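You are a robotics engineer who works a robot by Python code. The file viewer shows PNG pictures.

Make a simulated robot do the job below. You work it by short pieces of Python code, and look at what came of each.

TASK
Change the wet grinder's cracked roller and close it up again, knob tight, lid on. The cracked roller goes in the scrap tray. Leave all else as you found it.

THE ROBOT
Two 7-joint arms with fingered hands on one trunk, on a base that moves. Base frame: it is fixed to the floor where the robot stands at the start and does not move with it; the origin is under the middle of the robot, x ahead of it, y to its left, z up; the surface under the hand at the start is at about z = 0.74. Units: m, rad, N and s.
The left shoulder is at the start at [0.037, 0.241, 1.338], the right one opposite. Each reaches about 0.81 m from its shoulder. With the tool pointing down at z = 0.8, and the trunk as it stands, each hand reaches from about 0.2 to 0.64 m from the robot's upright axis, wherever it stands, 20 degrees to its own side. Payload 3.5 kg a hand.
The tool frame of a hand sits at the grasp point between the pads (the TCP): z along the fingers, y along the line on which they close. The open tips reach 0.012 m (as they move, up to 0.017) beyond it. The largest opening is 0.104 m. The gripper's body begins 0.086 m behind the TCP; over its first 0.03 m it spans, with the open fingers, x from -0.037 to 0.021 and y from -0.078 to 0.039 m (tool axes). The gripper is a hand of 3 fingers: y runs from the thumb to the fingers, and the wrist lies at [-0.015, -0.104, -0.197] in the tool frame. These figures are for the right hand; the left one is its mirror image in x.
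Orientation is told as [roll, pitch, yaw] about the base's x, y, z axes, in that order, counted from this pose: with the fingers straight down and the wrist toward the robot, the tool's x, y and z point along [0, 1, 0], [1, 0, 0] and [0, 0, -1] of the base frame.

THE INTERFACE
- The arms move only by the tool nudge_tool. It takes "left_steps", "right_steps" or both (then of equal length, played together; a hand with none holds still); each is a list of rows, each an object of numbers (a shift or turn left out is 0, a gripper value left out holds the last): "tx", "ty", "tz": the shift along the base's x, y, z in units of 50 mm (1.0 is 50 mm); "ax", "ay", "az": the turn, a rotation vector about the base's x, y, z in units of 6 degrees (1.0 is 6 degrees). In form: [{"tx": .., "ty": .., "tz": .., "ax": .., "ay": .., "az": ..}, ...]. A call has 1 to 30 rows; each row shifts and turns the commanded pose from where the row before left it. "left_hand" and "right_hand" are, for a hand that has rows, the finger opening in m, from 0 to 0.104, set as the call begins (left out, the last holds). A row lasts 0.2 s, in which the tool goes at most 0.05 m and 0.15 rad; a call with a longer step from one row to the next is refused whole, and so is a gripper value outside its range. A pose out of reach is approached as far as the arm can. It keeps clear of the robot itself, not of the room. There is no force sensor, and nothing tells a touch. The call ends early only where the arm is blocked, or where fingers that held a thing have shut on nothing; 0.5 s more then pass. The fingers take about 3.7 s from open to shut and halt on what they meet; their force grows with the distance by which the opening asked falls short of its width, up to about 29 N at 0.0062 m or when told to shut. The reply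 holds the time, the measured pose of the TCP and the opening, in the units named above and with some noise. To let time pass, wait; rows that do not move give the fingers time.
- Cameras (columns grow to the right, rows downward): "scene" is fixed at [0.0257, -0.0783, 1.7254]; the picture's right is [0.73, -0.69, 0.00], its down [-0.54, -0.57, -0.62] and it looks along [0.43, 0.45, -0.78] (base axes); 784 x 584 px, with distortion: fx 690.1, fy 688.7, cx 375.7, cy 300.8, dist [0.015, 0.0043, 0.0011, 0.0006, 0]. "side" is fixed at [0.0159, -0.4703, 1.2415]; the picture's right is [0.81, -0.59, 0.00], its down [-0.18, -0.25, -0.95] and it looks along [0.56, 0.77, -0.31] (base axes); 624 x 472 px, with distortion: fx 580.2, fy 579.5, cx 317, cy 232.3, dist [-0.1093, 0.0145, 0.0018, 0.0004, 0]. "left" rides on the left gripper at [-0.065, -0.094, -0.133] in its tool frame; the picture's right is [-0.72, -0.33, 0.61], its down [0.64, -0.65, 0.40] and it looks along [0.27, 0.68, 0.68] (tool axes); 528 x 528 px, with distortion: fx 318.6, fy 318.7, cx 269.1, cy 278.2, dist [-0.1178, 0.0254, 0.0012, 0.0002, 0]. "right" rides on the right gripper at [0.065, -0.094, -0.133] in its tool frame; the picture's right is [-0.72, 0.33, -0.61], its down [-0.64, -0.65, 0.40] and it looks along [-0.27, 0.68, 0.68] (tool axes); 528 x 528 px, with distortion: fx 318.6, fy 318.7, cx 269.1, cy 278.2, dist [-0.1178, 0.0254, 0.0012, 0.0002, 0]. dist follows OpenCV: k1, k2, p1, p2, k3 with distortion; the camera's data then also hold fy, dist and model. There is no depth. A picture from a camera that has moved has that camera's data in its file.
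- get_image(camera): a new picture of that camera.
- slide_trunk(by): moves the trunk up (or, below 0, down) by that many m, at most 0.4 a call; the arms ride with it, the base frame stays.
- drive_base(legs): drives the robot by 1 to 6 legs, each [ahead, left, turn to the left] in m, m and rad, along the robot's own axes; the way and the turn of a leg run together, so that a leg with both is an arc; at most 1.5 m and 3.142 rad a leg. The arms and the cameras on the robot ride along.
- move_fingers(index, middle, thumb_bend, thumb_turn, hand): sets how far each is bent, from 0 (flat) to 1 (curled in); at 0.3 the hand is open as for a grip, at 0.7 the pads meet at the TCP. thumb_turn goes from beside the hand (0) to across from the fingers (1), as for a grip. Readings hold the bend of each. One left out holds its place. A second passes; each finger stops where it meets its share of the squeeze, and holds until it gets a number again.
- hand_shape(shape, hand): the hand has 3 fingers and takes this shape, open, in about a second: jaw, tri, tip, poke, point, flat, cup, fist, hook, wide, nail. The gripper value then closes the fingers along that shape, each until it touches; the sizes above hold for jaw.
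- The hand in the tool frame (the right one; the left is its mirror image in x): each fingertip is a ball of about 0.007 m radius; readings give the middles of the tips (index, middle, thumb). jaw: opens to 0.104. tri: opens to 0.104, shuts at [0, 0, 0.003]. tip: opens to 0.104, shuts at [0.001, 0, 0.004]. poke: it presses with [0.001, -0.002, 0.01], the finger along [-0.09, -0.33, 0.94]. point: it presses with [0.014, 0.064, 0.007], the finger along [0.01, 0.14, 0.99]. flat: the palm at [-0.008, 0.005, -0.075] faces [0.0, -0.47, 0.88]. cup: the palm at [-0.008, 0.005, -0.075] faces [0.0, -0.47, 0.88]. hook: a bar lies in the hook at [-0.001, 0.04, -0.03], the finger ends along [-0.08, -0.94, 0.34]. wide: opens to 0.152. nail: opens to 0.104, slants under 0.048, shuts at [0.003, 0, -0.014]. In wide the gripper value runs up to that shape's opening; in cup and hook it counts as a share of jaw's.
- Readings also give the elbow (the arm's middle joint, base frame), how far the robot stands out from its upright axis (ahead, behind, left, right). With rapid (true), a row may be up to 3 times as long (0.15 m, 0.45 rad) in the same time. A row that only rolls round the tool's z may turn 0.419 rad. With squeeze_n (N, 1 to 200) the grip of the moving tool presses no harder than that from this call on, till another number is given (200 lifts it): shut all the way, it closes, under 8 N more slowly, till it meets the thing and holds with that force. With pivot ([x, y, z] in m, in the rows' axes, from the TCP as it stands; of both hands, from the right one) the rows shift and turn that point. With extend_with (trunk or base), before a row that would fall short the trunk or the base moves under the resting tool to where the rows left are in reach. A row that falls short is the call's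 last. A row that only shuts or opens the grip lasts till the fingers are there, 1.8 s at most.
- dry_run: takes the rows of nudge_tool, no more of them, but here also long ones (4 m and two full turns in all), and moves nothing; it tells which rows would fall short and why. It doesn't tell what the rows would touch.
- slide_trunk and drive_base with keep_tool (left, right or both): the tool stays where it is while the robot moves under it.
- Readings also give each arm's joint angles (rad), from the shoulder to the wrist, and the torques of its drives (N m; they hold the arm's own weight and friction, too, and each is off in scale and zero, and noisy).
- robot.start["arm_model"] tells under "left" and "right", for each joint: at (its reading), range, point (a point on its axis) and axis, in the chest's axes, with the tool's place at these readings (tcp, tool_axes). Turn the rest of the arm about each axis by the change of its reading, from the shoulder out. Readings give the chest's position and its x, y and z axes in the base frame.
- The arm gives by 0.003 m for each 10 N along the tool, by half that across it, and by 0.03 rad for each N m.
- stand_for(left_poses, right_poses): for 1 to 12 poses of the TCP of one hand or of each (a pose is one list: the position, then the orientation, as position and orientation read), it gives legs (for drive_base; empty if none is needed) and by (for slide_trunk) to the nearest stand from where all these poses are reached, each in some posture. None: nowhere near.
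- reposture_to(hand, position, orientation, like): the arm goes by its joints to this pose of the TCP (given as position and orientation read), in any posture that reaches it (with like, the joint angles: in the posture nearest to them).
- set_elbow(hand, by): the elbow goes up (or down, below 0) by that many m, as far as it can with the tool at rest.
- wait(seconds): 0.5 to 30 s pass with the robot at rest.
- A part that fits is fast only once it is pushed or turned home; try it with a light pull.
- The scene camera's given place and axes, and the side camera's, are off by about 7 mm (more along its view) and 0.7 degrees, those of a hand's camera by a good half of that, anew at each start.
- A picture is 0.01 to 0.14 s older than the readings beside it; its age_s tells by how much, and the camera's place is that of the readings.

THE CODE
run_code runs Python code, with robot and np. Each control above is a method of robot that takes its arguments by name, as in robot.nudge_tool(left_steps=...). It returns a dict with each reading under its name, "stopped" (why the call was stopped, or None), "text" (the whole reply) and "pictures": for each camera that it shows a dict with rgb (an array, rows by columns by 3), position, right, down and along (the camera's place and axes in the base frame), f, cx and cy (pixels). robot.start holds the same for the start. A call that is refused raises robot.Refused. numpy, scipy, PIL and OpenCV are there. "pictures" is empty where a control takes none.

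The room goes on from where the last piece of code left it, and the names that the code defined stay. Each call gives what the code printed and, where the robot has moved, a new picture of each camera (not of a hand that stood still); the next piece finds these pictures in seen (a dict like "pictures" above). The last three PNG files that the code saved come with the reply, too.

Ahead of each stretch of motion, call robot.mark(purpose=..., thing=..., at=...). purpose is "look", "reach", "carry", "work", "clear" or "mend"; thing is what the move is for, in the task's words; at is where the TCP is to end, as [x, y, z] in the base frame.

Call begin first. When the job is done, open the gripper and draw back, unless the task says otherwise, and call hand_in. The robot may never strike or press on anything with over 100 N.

Request:
begin()

```text
The code runs in /workdir/runs/start0.
time_s: 0.0
left_position: [0.1812, 0.6747, 1.0434]
left_orientation: [-0.002, -0.001, 0.001]
left_opening: 0.1038
left_shape: jaw
left_bend: [0.3, 0.3, 0.3, 0.97]
left_fingertips: [[-0.0057, 0.0585, 0.0029], [0.0114, 0.0589, 0.0044], [-0.0002, -0.0592, 0.002]]
left_joint angles: [-0.571, 0.745, 1.279, 1.518, 1.349, -1.482, -0.836]
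left_joint torques: [-1.8, 10.02, 4.43, 3.07, 0.42, 0.51, -0.23]
left_elbow: [-0.0736, 0.463, 1.169]
right_position: [0.4775, 0.04, 1.1996]
right_orientation: [0.001, 0.0, -0.001]
right_opening: 0.1036
right_shape: jaw
right_bend: [0.3, 0.3, 0.3, 0.97]
right_fingertips: [[0.0059, 0.0583, 0.0032], [-0.0107, 0.0592, 0.004], [0.0, -0.0589, 0.0018]]
right_joint angles: [1.332, 0.012, -1.059, 1.665, 0.597, -1.937, 1.196]
right_joint torques: [13.87, -1.75, 7.25, 2.11, -0.55, 0.22, 0.08]
right_elbow: [0.3287, -0.2195, 1.2666]
trunk travel left (down, up): [-0.433, 0.321]
robot x, y, heading: [-0.0022, 0.0018, -0.002]
stands out: [0.554, 0.24, 0.739, 0.305]
chest position: [0.0172, -0.0009, 1.3375]
chest axes: [[0.9989, 0.0, -0.046], [0.0, 1.0, 0.0], [0.046, 0.0, 0.9989]]
at 0 s; pictures: scene, right, left, side
```

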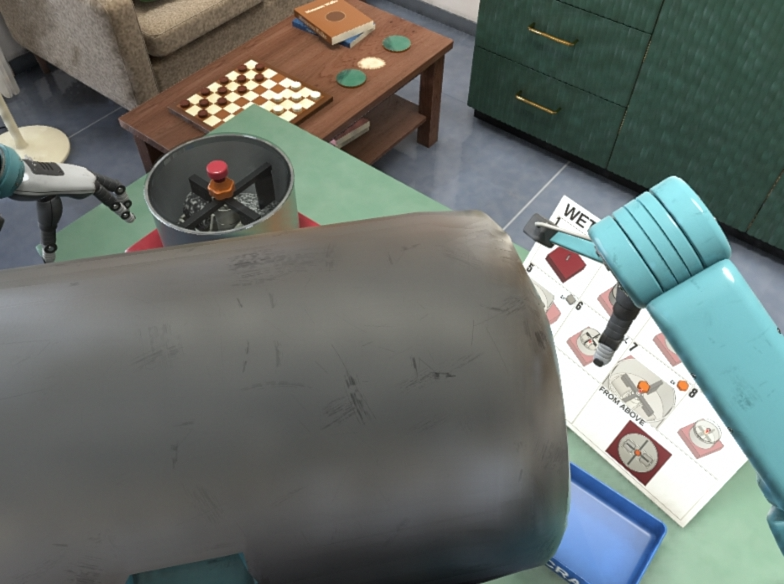

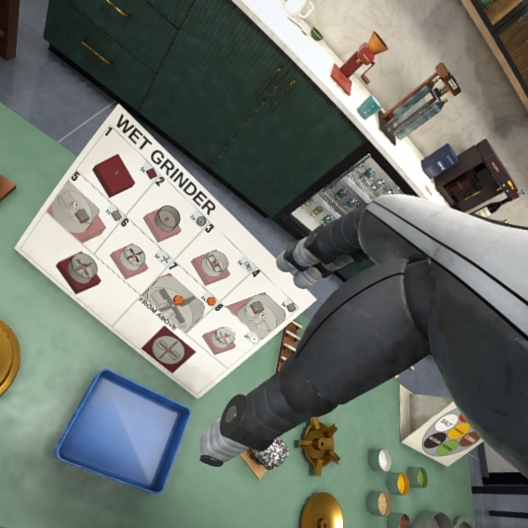

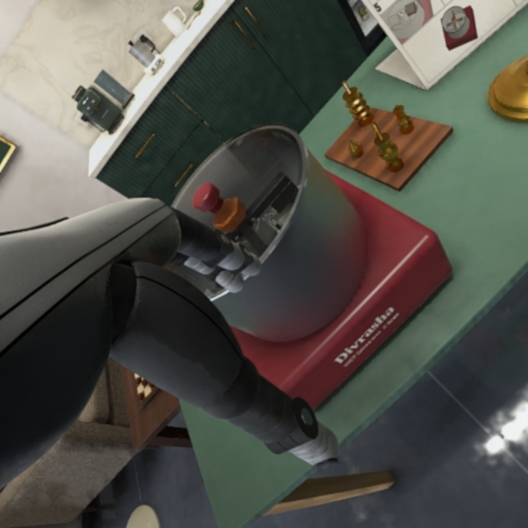

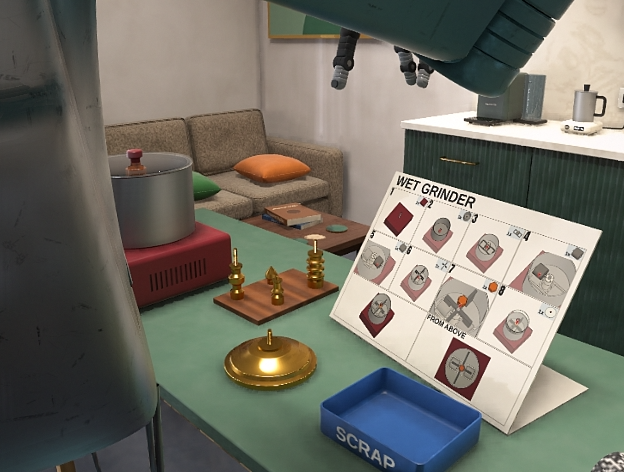

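```python
from PIL import Image
import cv2
P=robot.start['pictures']
for k,v in P.items():
    print(k,{a:(b if a!='rgb' else b.shape) for a,b in v.items()})
def crop(pic,box,s,name):
    im=Image.fromarray(pic['rgb'] if isinstance(pic,dict) else pic).crop(box)
    im=im.resize((int(im.width*s),int(im.height*s)),Image.LANCZOS); im.save(name); return name
crop(P['side'],(320,160,620,440),4,'a.png')
crop(P['right'],(0,90,330,410),4,'b.png')
crop(P['scene'],(120,110,330,260),6,'c.png')
print(robot.start['arm_model'])
print([k for k in robot.start])
```

```text
scene {'position': array([ 0.0257, -0.0783,  1.7254]), 'right': array([ 0.7257, -0.688 ,  0.    ]), 'down': array([-0.5384, -0.5679, -0.6226]), 'along': array([ 0.4283,  0.4518, -0.7826]), 'f': 690.1, 'cx': 375.7, 'cy': 300.8, 'fy': 688.7, 'dist': array([0.015 , 0.0043, 0.0011, 0.0006, 0.    ]), 'model': 'radial', 'age_s': 0.093, 'rgb': (584, 784, 3)}
right {'position': array([0.3857, 0.1054, 1.3323]), 'right': array([ 0.3251, -0.7194,  0.6138]), 'down': array([-0.6517, -0.6408, -0.406 ]), 'along': array([ 0.6854, -0.268 , -0.6771]), 'f': 318.6, 'cx': 269.1, 'cy': 278.2, 'fy': 318.7, 'dist': array([-0.1178,  0.0254,  0.0012,  0.0002,  0.    ]), 'model': 'radial', 'age_s': 0.12, 'rgb': (528, 528, 3)}
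left {'position': array([0.0878, 0.6091, 1.177 ]), 'right': array([-0.326 , -0.7191, -0.6137]), 'down': array([-0.6523,  0.641 , -0.4045]), 'along': array([ 0.6842,  0.2685, -0.6781]), 'f': 318.6, 'cx': 269.1, 'cy': 278.2, 'fy': 318.7, 'dist': array([-0.1178,  0.0254,  0.0012,  0.0002,  0.    ]), 'model': 'radial', 'age_s': 0.097, 'rgb': (528, 528, 3)}
side {'position': array([ 0.0159, -0.4703,  1.2415]), 'right': array([ 0.8074, -0.59  ,  0.    ]), 'down': array([-0.1835, -0.2511, -0.9504]), 'along': array([ 0.5607,  0.7674, -0.311 ]), 'f': 580.2, 'cx': 317.0, 'cy': 232.3, 'fy': 579.5, 'dist': array([-0.1093,  0.0145,  0.0018,  0.0004,  0.    ]), 'model': 'radial', 'age_s': 0.109, 'rgb': (472, 624, 3)}
{'left': {'at': [-0.57072, 0.74526, 1.2788, 1.51756, 1.34949, -1.48178, -0.83566], 'range': [[-1.15192, 2.96706], [-0.40143, 2.56563], [-2.56563, 2.56563], [0.03491, 2.51327], [-2.86234, 2.86234], [-2.00713, 2.00713], [-3.00197, 3.00197]], 'point': [[0.02, 0.1735, 0.0], [0.02, 0.2405, 0.0], [-0.0159, 0.3019, -0.056], [-0.0827, 0.4653, -0.1753], [-0.0441, 0.5495, -0.1618], [0.064, 0.6893, -0.0941], [0.0991, 0.6893, -0.1364]], 'axis': [[0.0, -1.0, 0.0], [0.8415, 0.0, -0.5403], [0.397, -0.6782, 0.6184], [0.7004, -0.2116, -0.6817], [-0.5712, -0.7388, -0.3576], [0.5713, -0.6707, 0.4731], [-0.6379, 0.0, 0.7702]], 'slides': [False, False, False, False, False, False, False], 'tcp': [0.1774, 0.6742, -0.2863], 'tool_axes': [[-0.0001, 1.0, -0.0001], [0.9989, 0.0001, 0.0459], [0.0459, -0.0001, -0.9989]]}, 'right': {'at': [1.33099, 0.01204, -1.05907, 1.66487, 0.59673, -1.93679, 1.1959], 'range': [[-1.15192, 2.96706], [-0.40143, 2.56563], [-2.56563, 2.56563], [0.03491, 2.51327], [-2.86234, 2.86234], [-2.00713, 2.00713], [-3.00197, 3.00197]], 'point': [[0.02, -0.1735, 0.0], [0.02, -0.2405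, 0.0], [0.1079, -0.2416, -0.0215], [0.3166, -0.2191, -0.058], [0.3478, -0.1397, -0.0196], [0.3544, 0.0249, 0.0738], [0.3895, 0.0249, 0.0314]], 'axis': [[0.0, -1.0, 0.0], [-0.2376, 0.0, -0.9714], [0.9713, -0.012, -0.2375], [0.2014, -0.4896, 0.8483], [0.0347, 0.8691, 0.4934], [0.7167, -0.3657, 0.5938], [0.638, -0.0001, -0.77]], 'slides': [False, False, False, False, False, False, False], 'tcp': [0.4678, 0.0399, -0.1184], 'tool_axes': [[-0.0003, 1.0, -0.0004], [0.9989, 0.0003, 0.0461], [0.0461, -0.0003, -0.9989]]}}
['stopped', 'text', 'time_s', 'left_position', 'left_orientation', 'left_opening', 'left_shape', 'left_bend', 'left_fingertips', 'left_joint angles', 'left_joint torques', 'left_elbow', 'right_position', 'right_orientation', 'right_opening', 'right_shape', 'right_bend', 'right_fingertips', 'right_joint angles', 'right_joint torques', 'right_elbow', 'trunk travel left (down, up)', 'robot x, y, heading', 'stands out', 'chest position', 'chest axes', 'pictures', 'arm_model']
at 0 s; pictures: a.png, b.png, c.png
```

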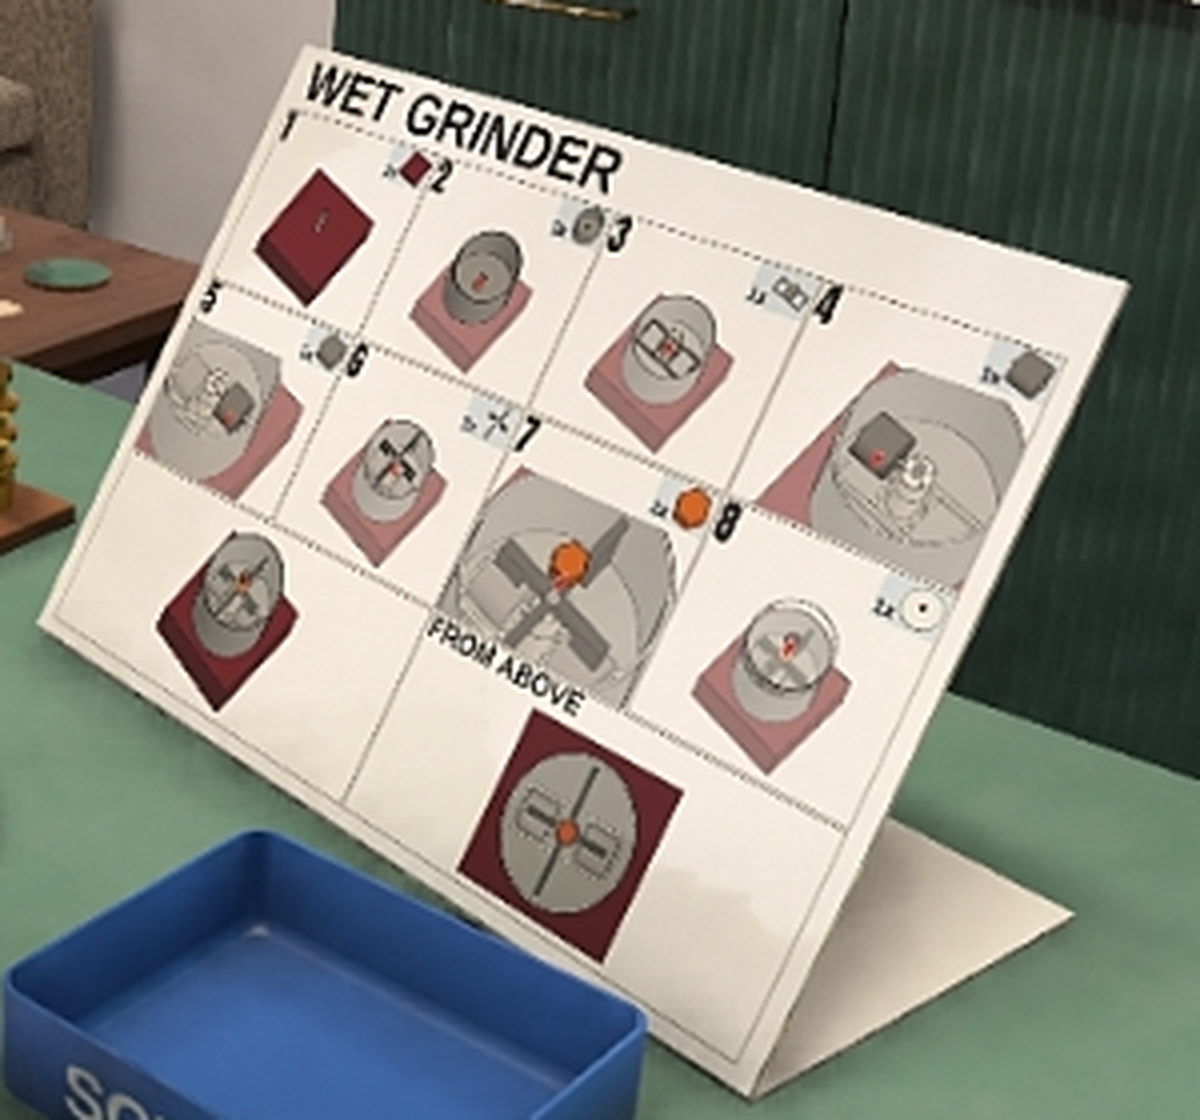

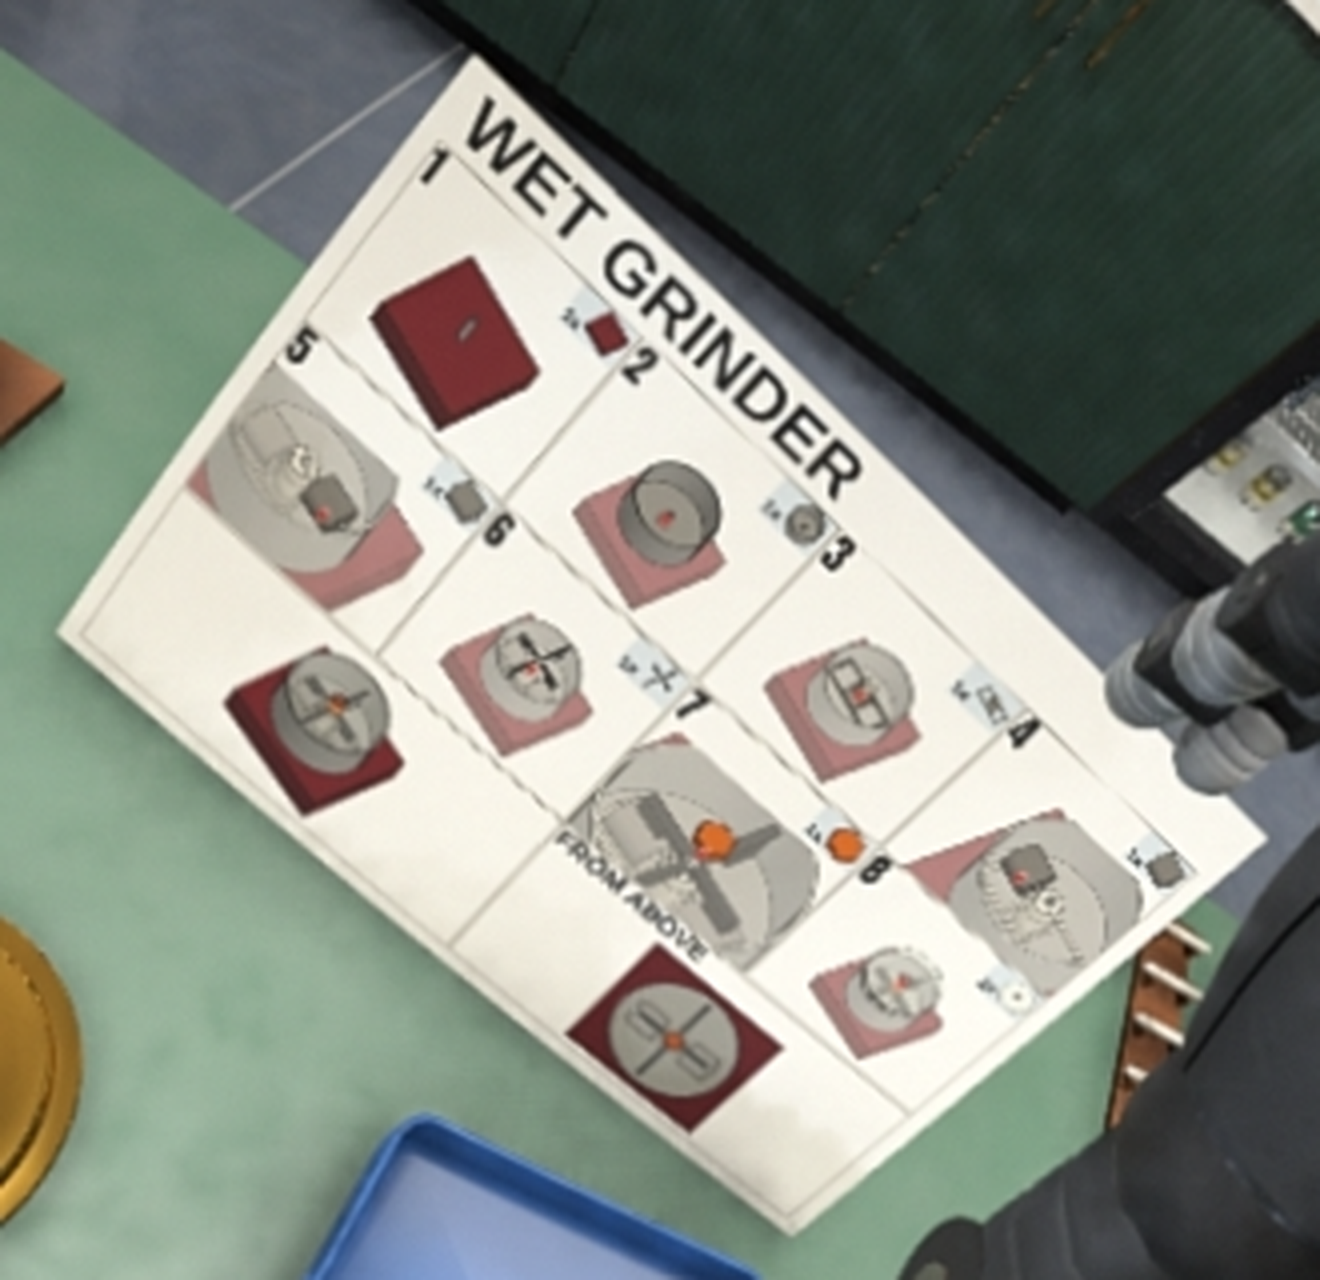

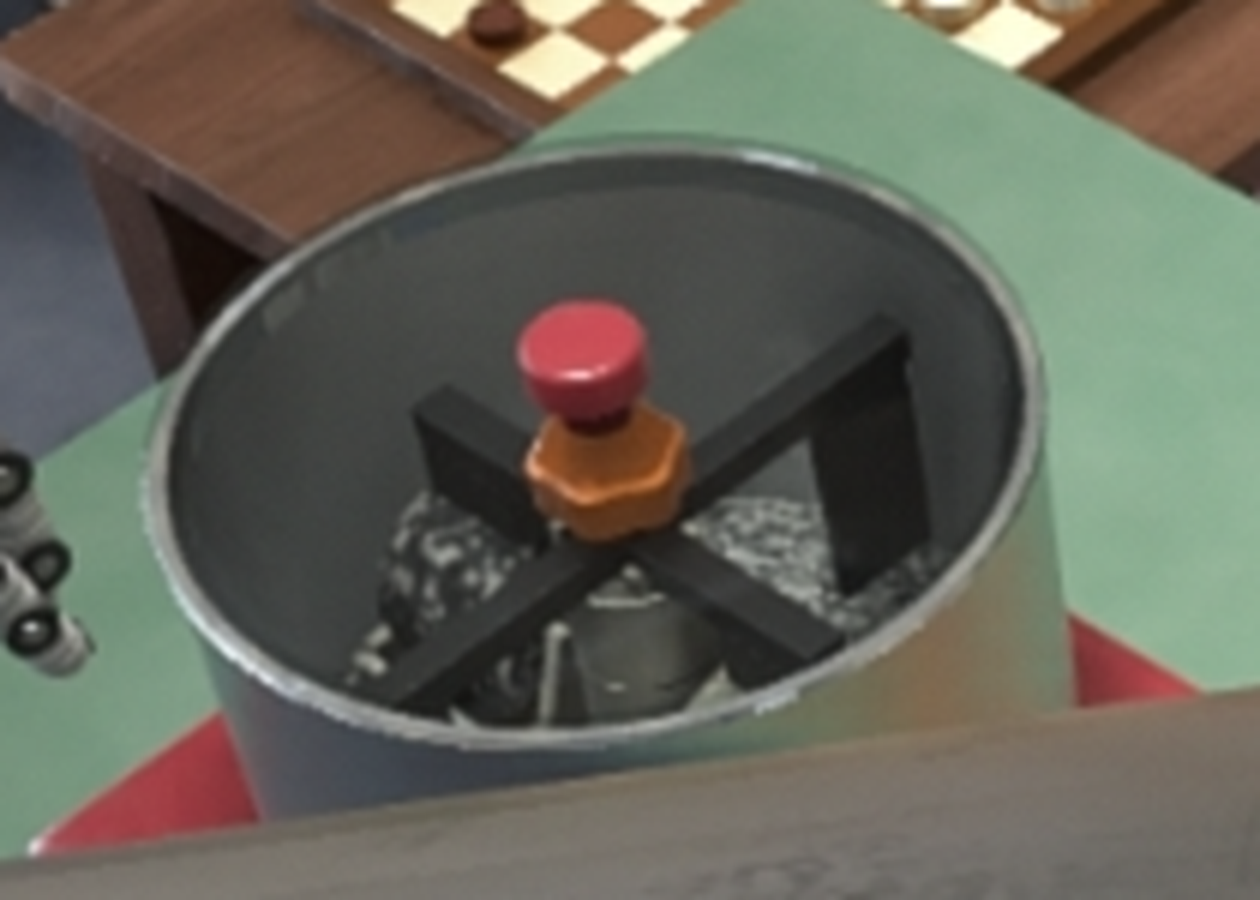

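```python
def ray(pic,u,v):
    K=np.array([[pic['f'],0,pic['cx']],[0,pic.get('fy',pic['f']),pic['cy']],[0,0,1]])
    p=cv2.undistortPointsIter(np.array([[[u,v]]],float),K,np.array(pic['dist'],float),None,None,(3,100,1e-9))[0,0]
    d=p[0]*np.array(pic['right'])+p[1]*np.array(pic['down'])+np.array(pic['along'])
    return np.array(pic['position']),d/np.linalg.norm(d)
def onz(pic,u,v,z):
    o,d=ray(pic,u,v); return o+d*(z-o[2])/d[2]
def proj(pic,X):
    X=np.atleast_2d(np.array(X,float))-np.array(pic['position'])
    R=np.array([pic['right'],pic['down'],pic['along']])
    c=X@np.linalg.inv(R)
    K=np.array([[pic['f'],0,pic['cx']],[0,pic.get('fy',pic['f']),pic['cy']],[0,0,1]])
    p,_=cv2.projectPoints(c,np.zeros(3),np.zeros(3),K,np.array(pic['dist'],float))
    return p[:,0,:].squeeze()
def tri(*obs):
    A=np.zeros((3,3));b=np.zeros(3);rs=[]
    for pic,u,v in obs:
        o,d=ray(pic,u,v);M=np.eye(3)-np.outer(d,d);A+=M;b+=M@o;rs.append((o,M))
    X=np.linalg.solve(A,b)
    return X,[round(float(np.linalg.norm(M@(X-o))),4) for o,M in rs]
np.set_printoptions(precision=4,suppress=True)
crop(P['right'],(180,330,528,528),4,'a.png')
crop(P['left'],(150,100,460,420),4,'b.png')
crop(P['side'],(90,130,350,400),4,'c.png')
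print('lid knob',tri((P['scene'],217,166.5),(P['side'],135,151),(P['left'],204,194)))
```

```text
lid knob (array([0.4067, 0.6895, 1.0293]), [0.0092, 0.0077, 0.0055])
at 0 s; pictures: a.png, b.png, c.png
```

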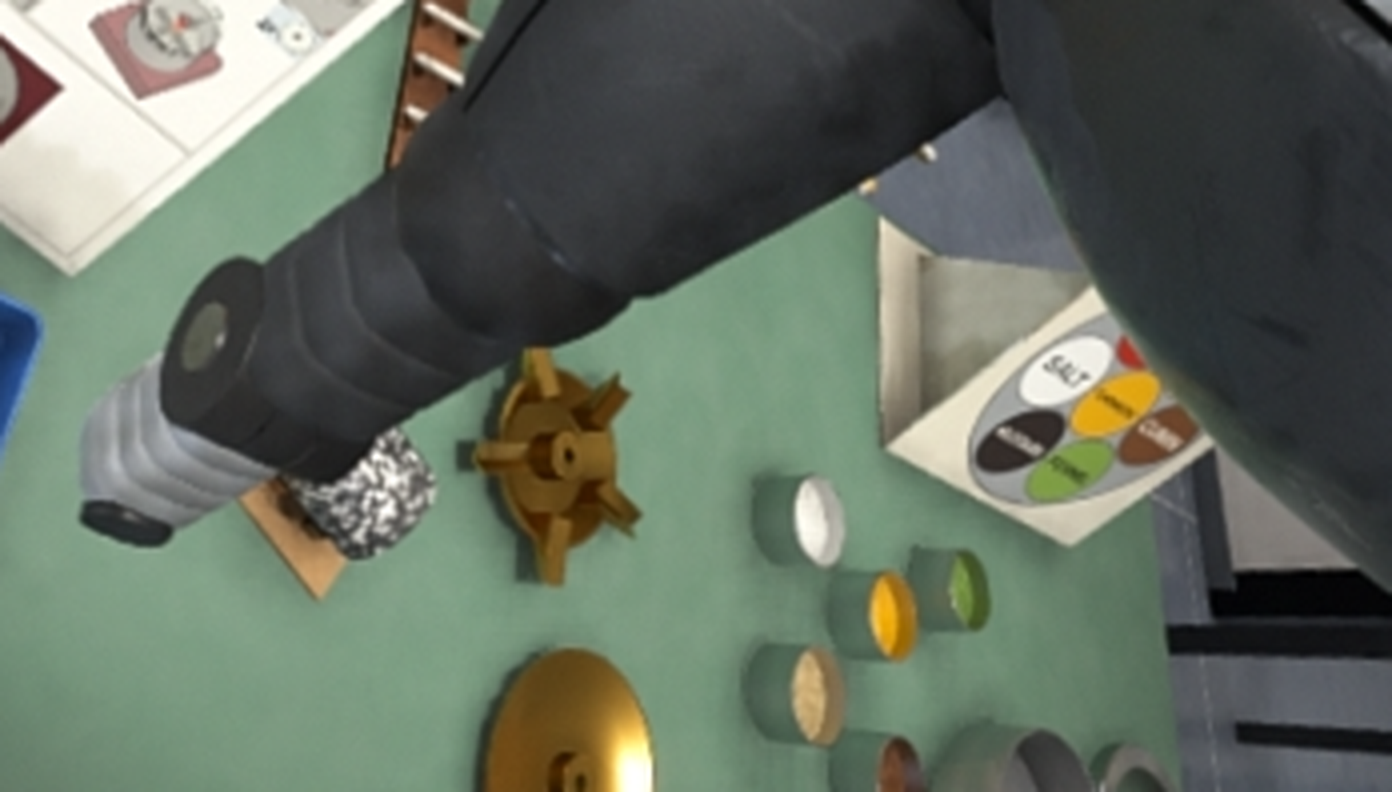

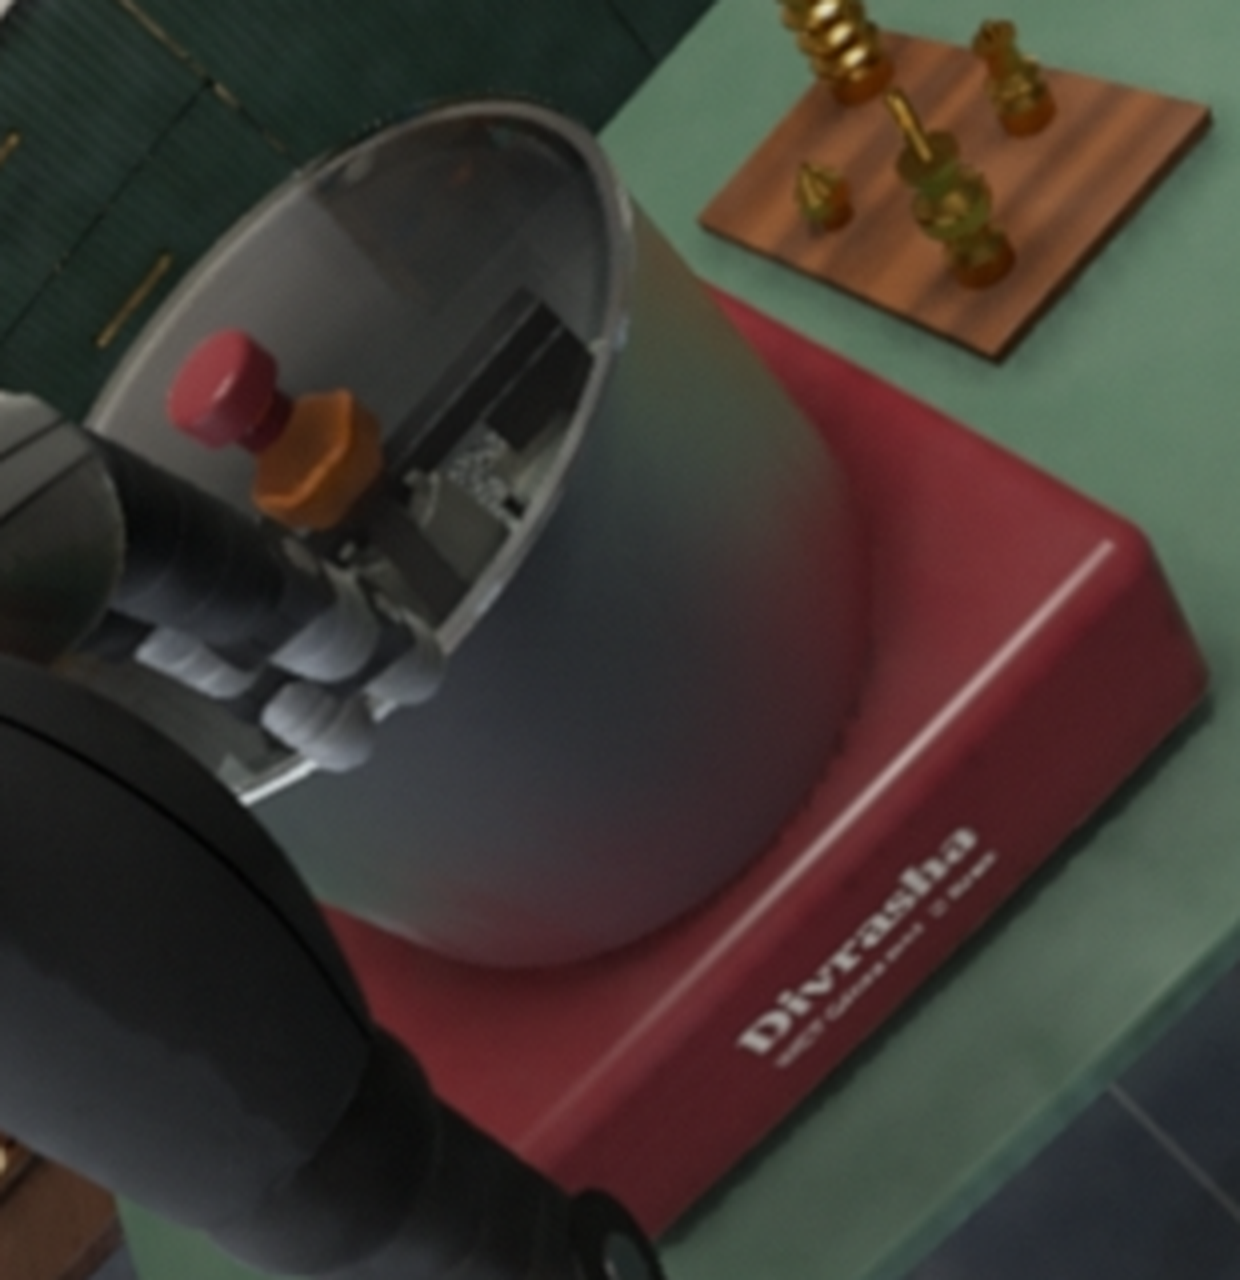

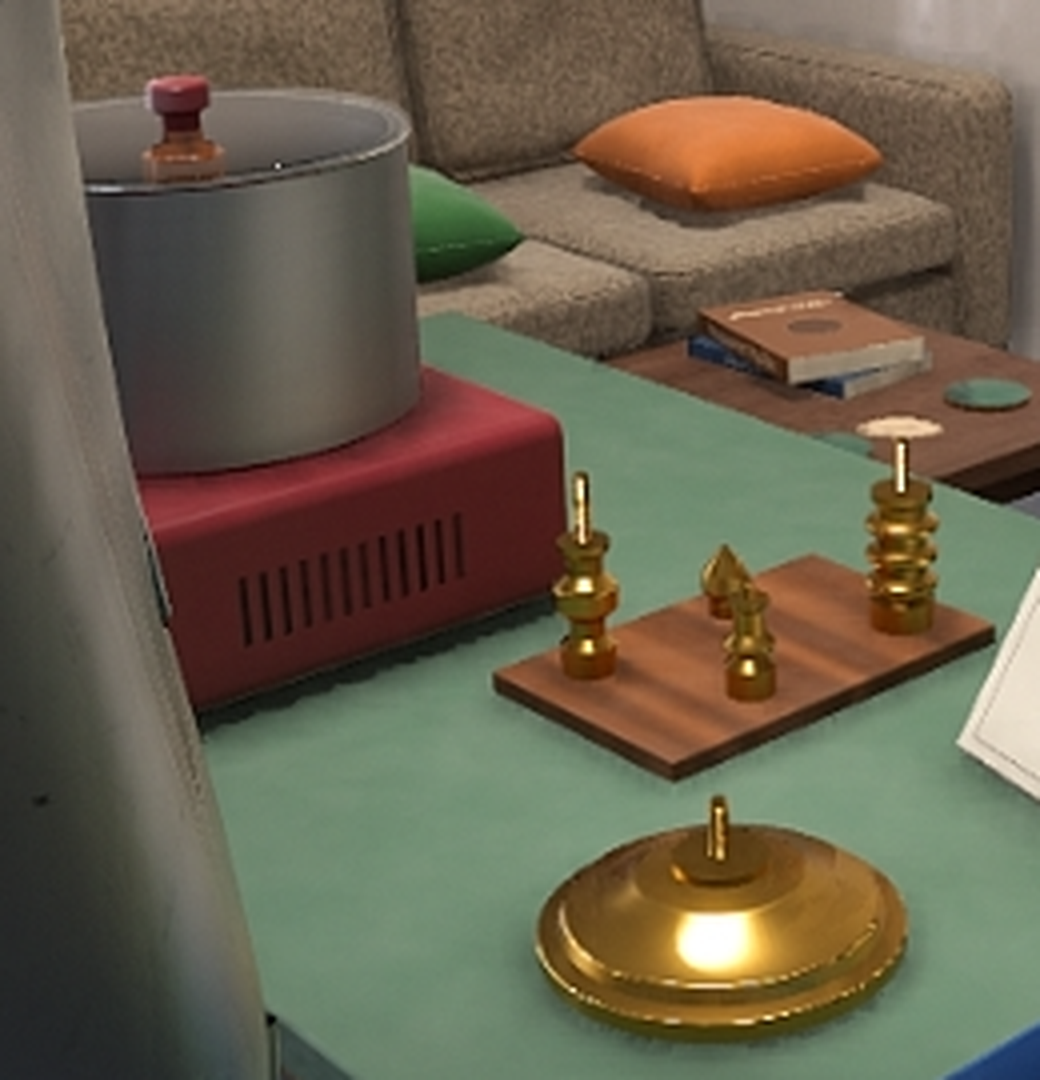

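```python
def ortho(pic,x0,x1,y0,y1,z,res,name=None,grid=0.05):
    xs=np.arange(x1,x0,-res); ys=np.arange(y1,y0,-res)
    X,Y=np.meshgrid(xs,ys,indexing='ij')
    pts=np.stack([X.ravel(),Y.ravel(),np.full(X.size,z)],1)
    R=np.array([pic['right'],pic['down'],pic['along']])
    c=(pts-np.array(pic['position']))@np.linalg.inv(R)
    x=c[:,0]/c[:,2];y=c[:,1]/c[:,2];r2=x*x+y*y;k1,k2,p1,p2,k3=pic['dist']
    f=1+k1*r2+k2*r2*r2
    u=(x*f+2*p1*x*y+p2*(r2+2*x*x))*pic['f']+pic['cx'];v=(y*f+p1*(r2+2*y*y)+2*p2*x*y)*pic['fy']+pic['cy']
    bad=(c[:,2]<=0)|(r2>3);u[bad]=-10;v[bad]=-10
    im=cv2.remap(pic['rgb'],u.reshape(X.shape).astype('f4'),v.reshape(X.shape).astype('f4'),cv2.INTER_CUBIC)
    im=np.ascontiguousarray(im)
    if grid:
        ov=im.copy()
        for gx in np.arange(np.ceil(x0/grid)*grid,x1,grid):
            r=int(round((x1-gx)/res));cv2.line(ov,(0,r),(im.shape[1],r),(255,255,0),1)
        for gy in np.arange(np.ceil(y0/grid)*grid,y1,grid):
            r=int(round((y1-gy)/res));cv2.line(ov,(r,0),(r,im.shape[0]),(255,255,0),1)
        im=cv2.addWeighted(ov,0.3,im,0.7,0)
        for gx in np.arange(np.ceil(x0/grid)*grid,x1,grid):
            r=int(round((x1-gx)/res));cv2.putText(im,'%.2f'%gx,(2,r-2),0,0.4,(255,255,0),1)
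        for gy in np.arange(np.ceil(y0/grid)*grid,y1,grid):
            r=int(round((y1-gy)/res));cv2.putText(im,'%.2f'%gy,(r+2,12),0,0.4,(255,255,0),1)
    if name: Image.fromarray(im).save(name)
    return im
ims=[ortho(P[k],0.1,1.0,-1.1,1.3,0.74,0.0016,grid=0.1) for k in ['scene','left','side','right']]
Image.fromarray(np.vstack(ims[:2])).save('a.png');Image.fromarray(np.vstack(ims[2:])).save('b.png')
```

```text
at 0 s; pictures: a.png, b.png
```

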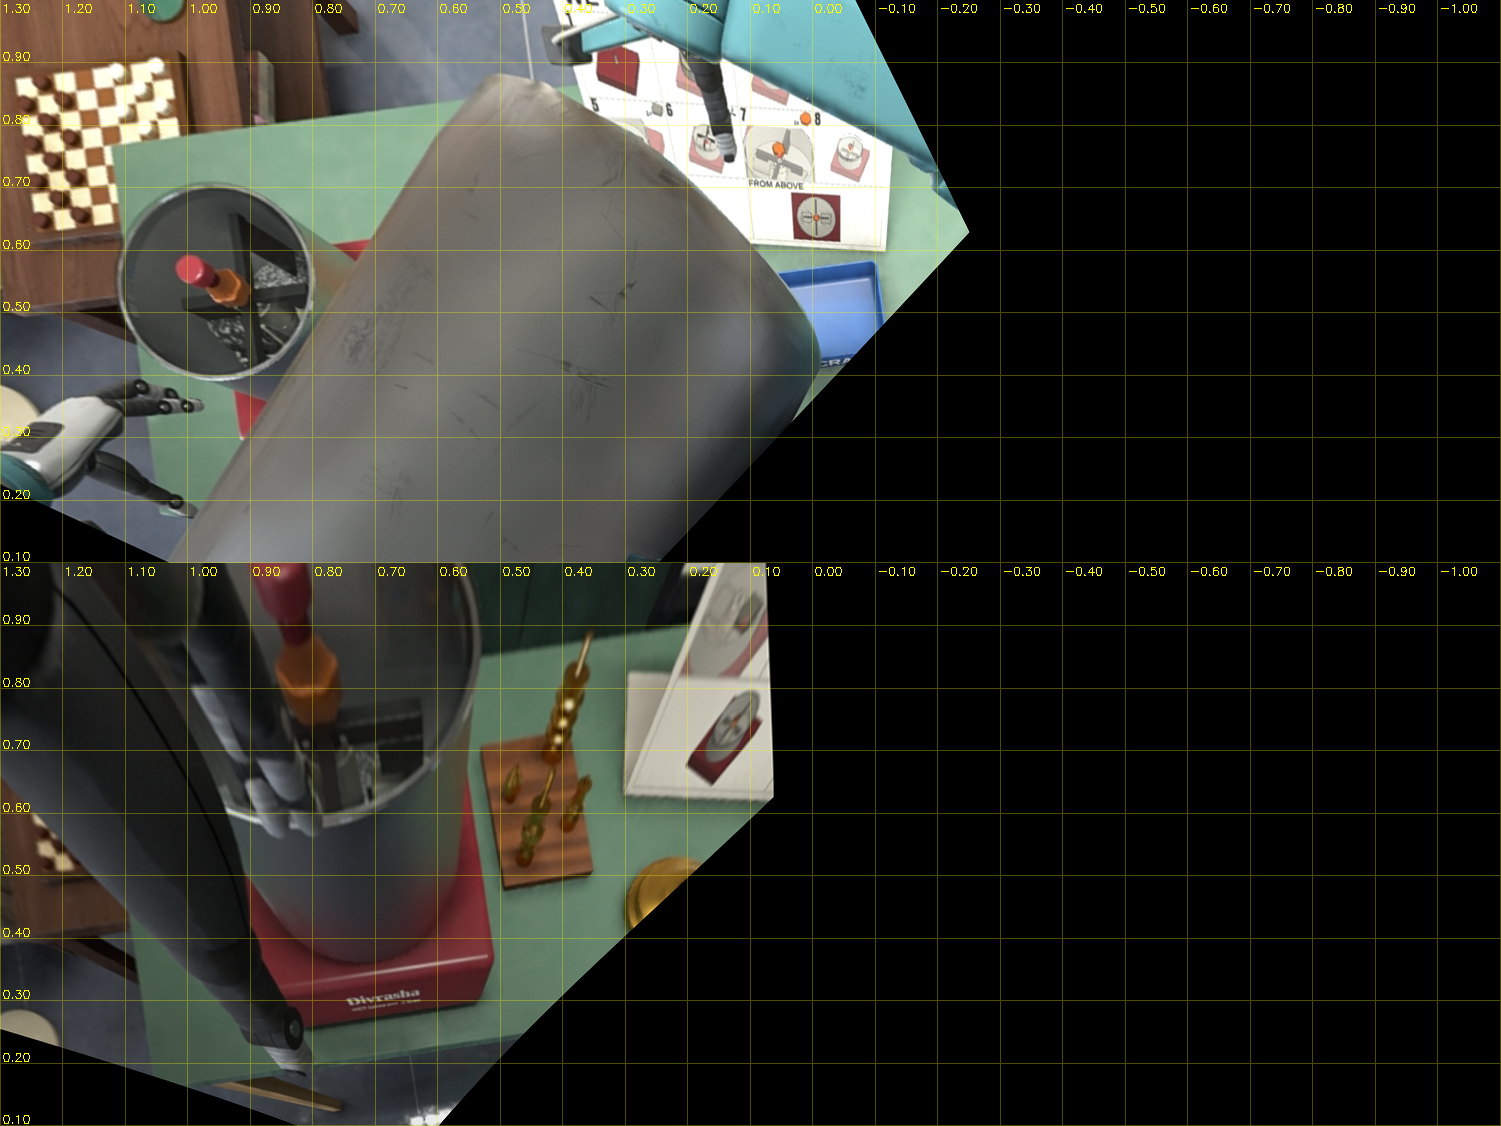

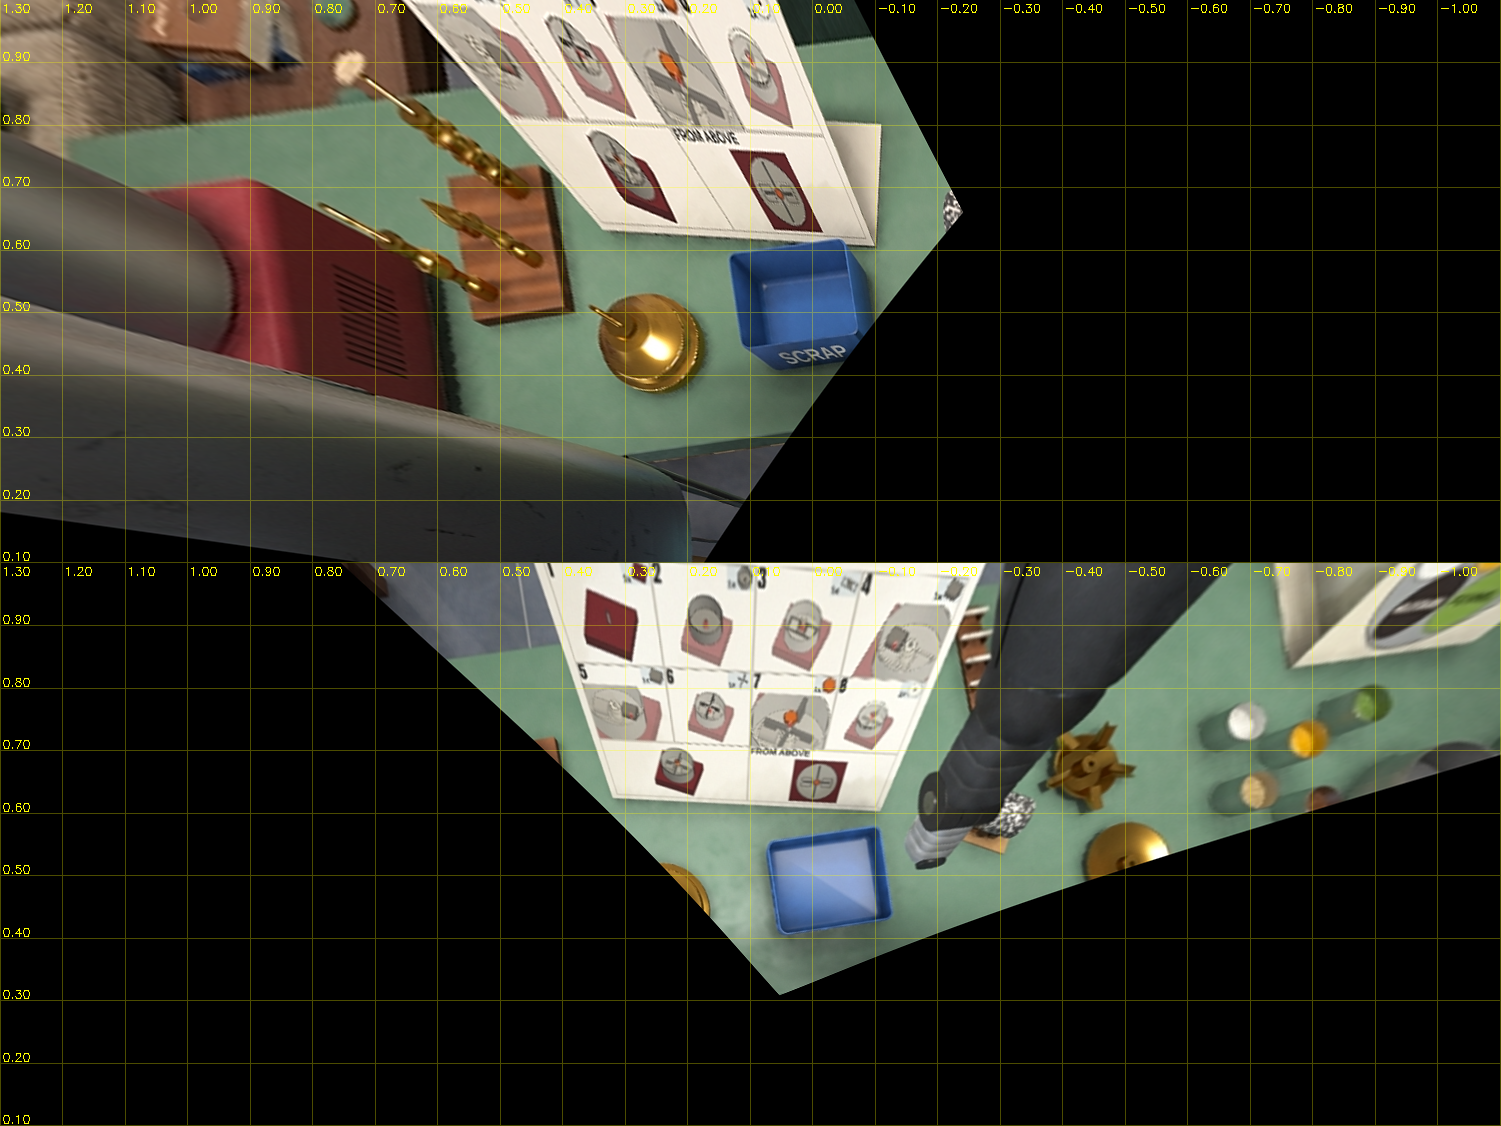

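```python
import time
t=time.time(); r=robot.get_image(camera='left'); print(time.time()-t, [k for k in r], r['pictures'].keys())
def shot(cam,n=3):
    rs=[robot.get_image(camera=cam) for i in range(n)]
    ps=[r['pictures'][cam] for r in rs]
    p=dict(ps[-1]); p['rgb']=np.mean([q['rgb'].astype(float) for q in ps],0).round().astype('u1')
    for k in ['position','right','down','along']: p[k]=np.mean([q[k] for q in ps],0)
    p['cam']=cam; p['reads']=[{k:v for k,v in r.items() if k!='pictures'} for r in rs]
    return p
t=time.time()
S0={k:shot(k) for k in ['scene','side','left','right']}
print(time.time()-t)
print(S0['left']['reads'][0]['text'])
def gcrop(pic,box,s,name,step=10,pts=None):
    rgb=pic['rgb'] if isinstance(pic,dict) else pic
    im=Image.fromarray(rgb).crop(box); im=np.ascontiguousarray(np.array(im.resize((int(im.width*s),int(im.height*s)),Image.BICUBIC)))
    for u in range((box[0]//step+1)*step,box[2],step):
        x=int((u+0.5-box[0])*s);cv2.line(im,(x,0),(x,8),(255,255,0),1);cv2.putText(im,str(u),(x-10,20),0,0.35,(255,255,0),1)
    for v in range((box[1]//step+1)*step,box[3],step):
        y=int((v+0.5-box[1])*s);cv2.line(im,(0,y),(8,y),(255,255,0),1);cv2.putText(im,str(v),(10,y+4),0,0.35,(255,255,0),1)
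    if pts is not None:
        for q in np.atleast_2d(pts):
            if np.all(np.abs(q)<1e4): cv2.circle(im,(int((q[0]+0.5-box[0])*s),int((q[1]+0.5-box[1])*s)),1,(0,255,255),-1)
    if name: Image.fromarray(im).save(name)
    return im
def cp(box,s,x,y): return (box[0]+x/s-0.5, box[1]+y/s-0.5)
gcrop(S0['scene'],(0,0,784,584),2,'a.png',50);gcrop(S0['side'],(0,0,624,472),2.5,'b.png',50);gcrop(S0['left'],(0,0,528,528),2.5,'c.png',50)
```

```text
0.7902431488037109 ['stopped', 'text', 'taken', 'pictures'] dict_keys(['left'])
7.142457008361816
taken
at 0 s; pictures: a.png, b.png, c.png
```

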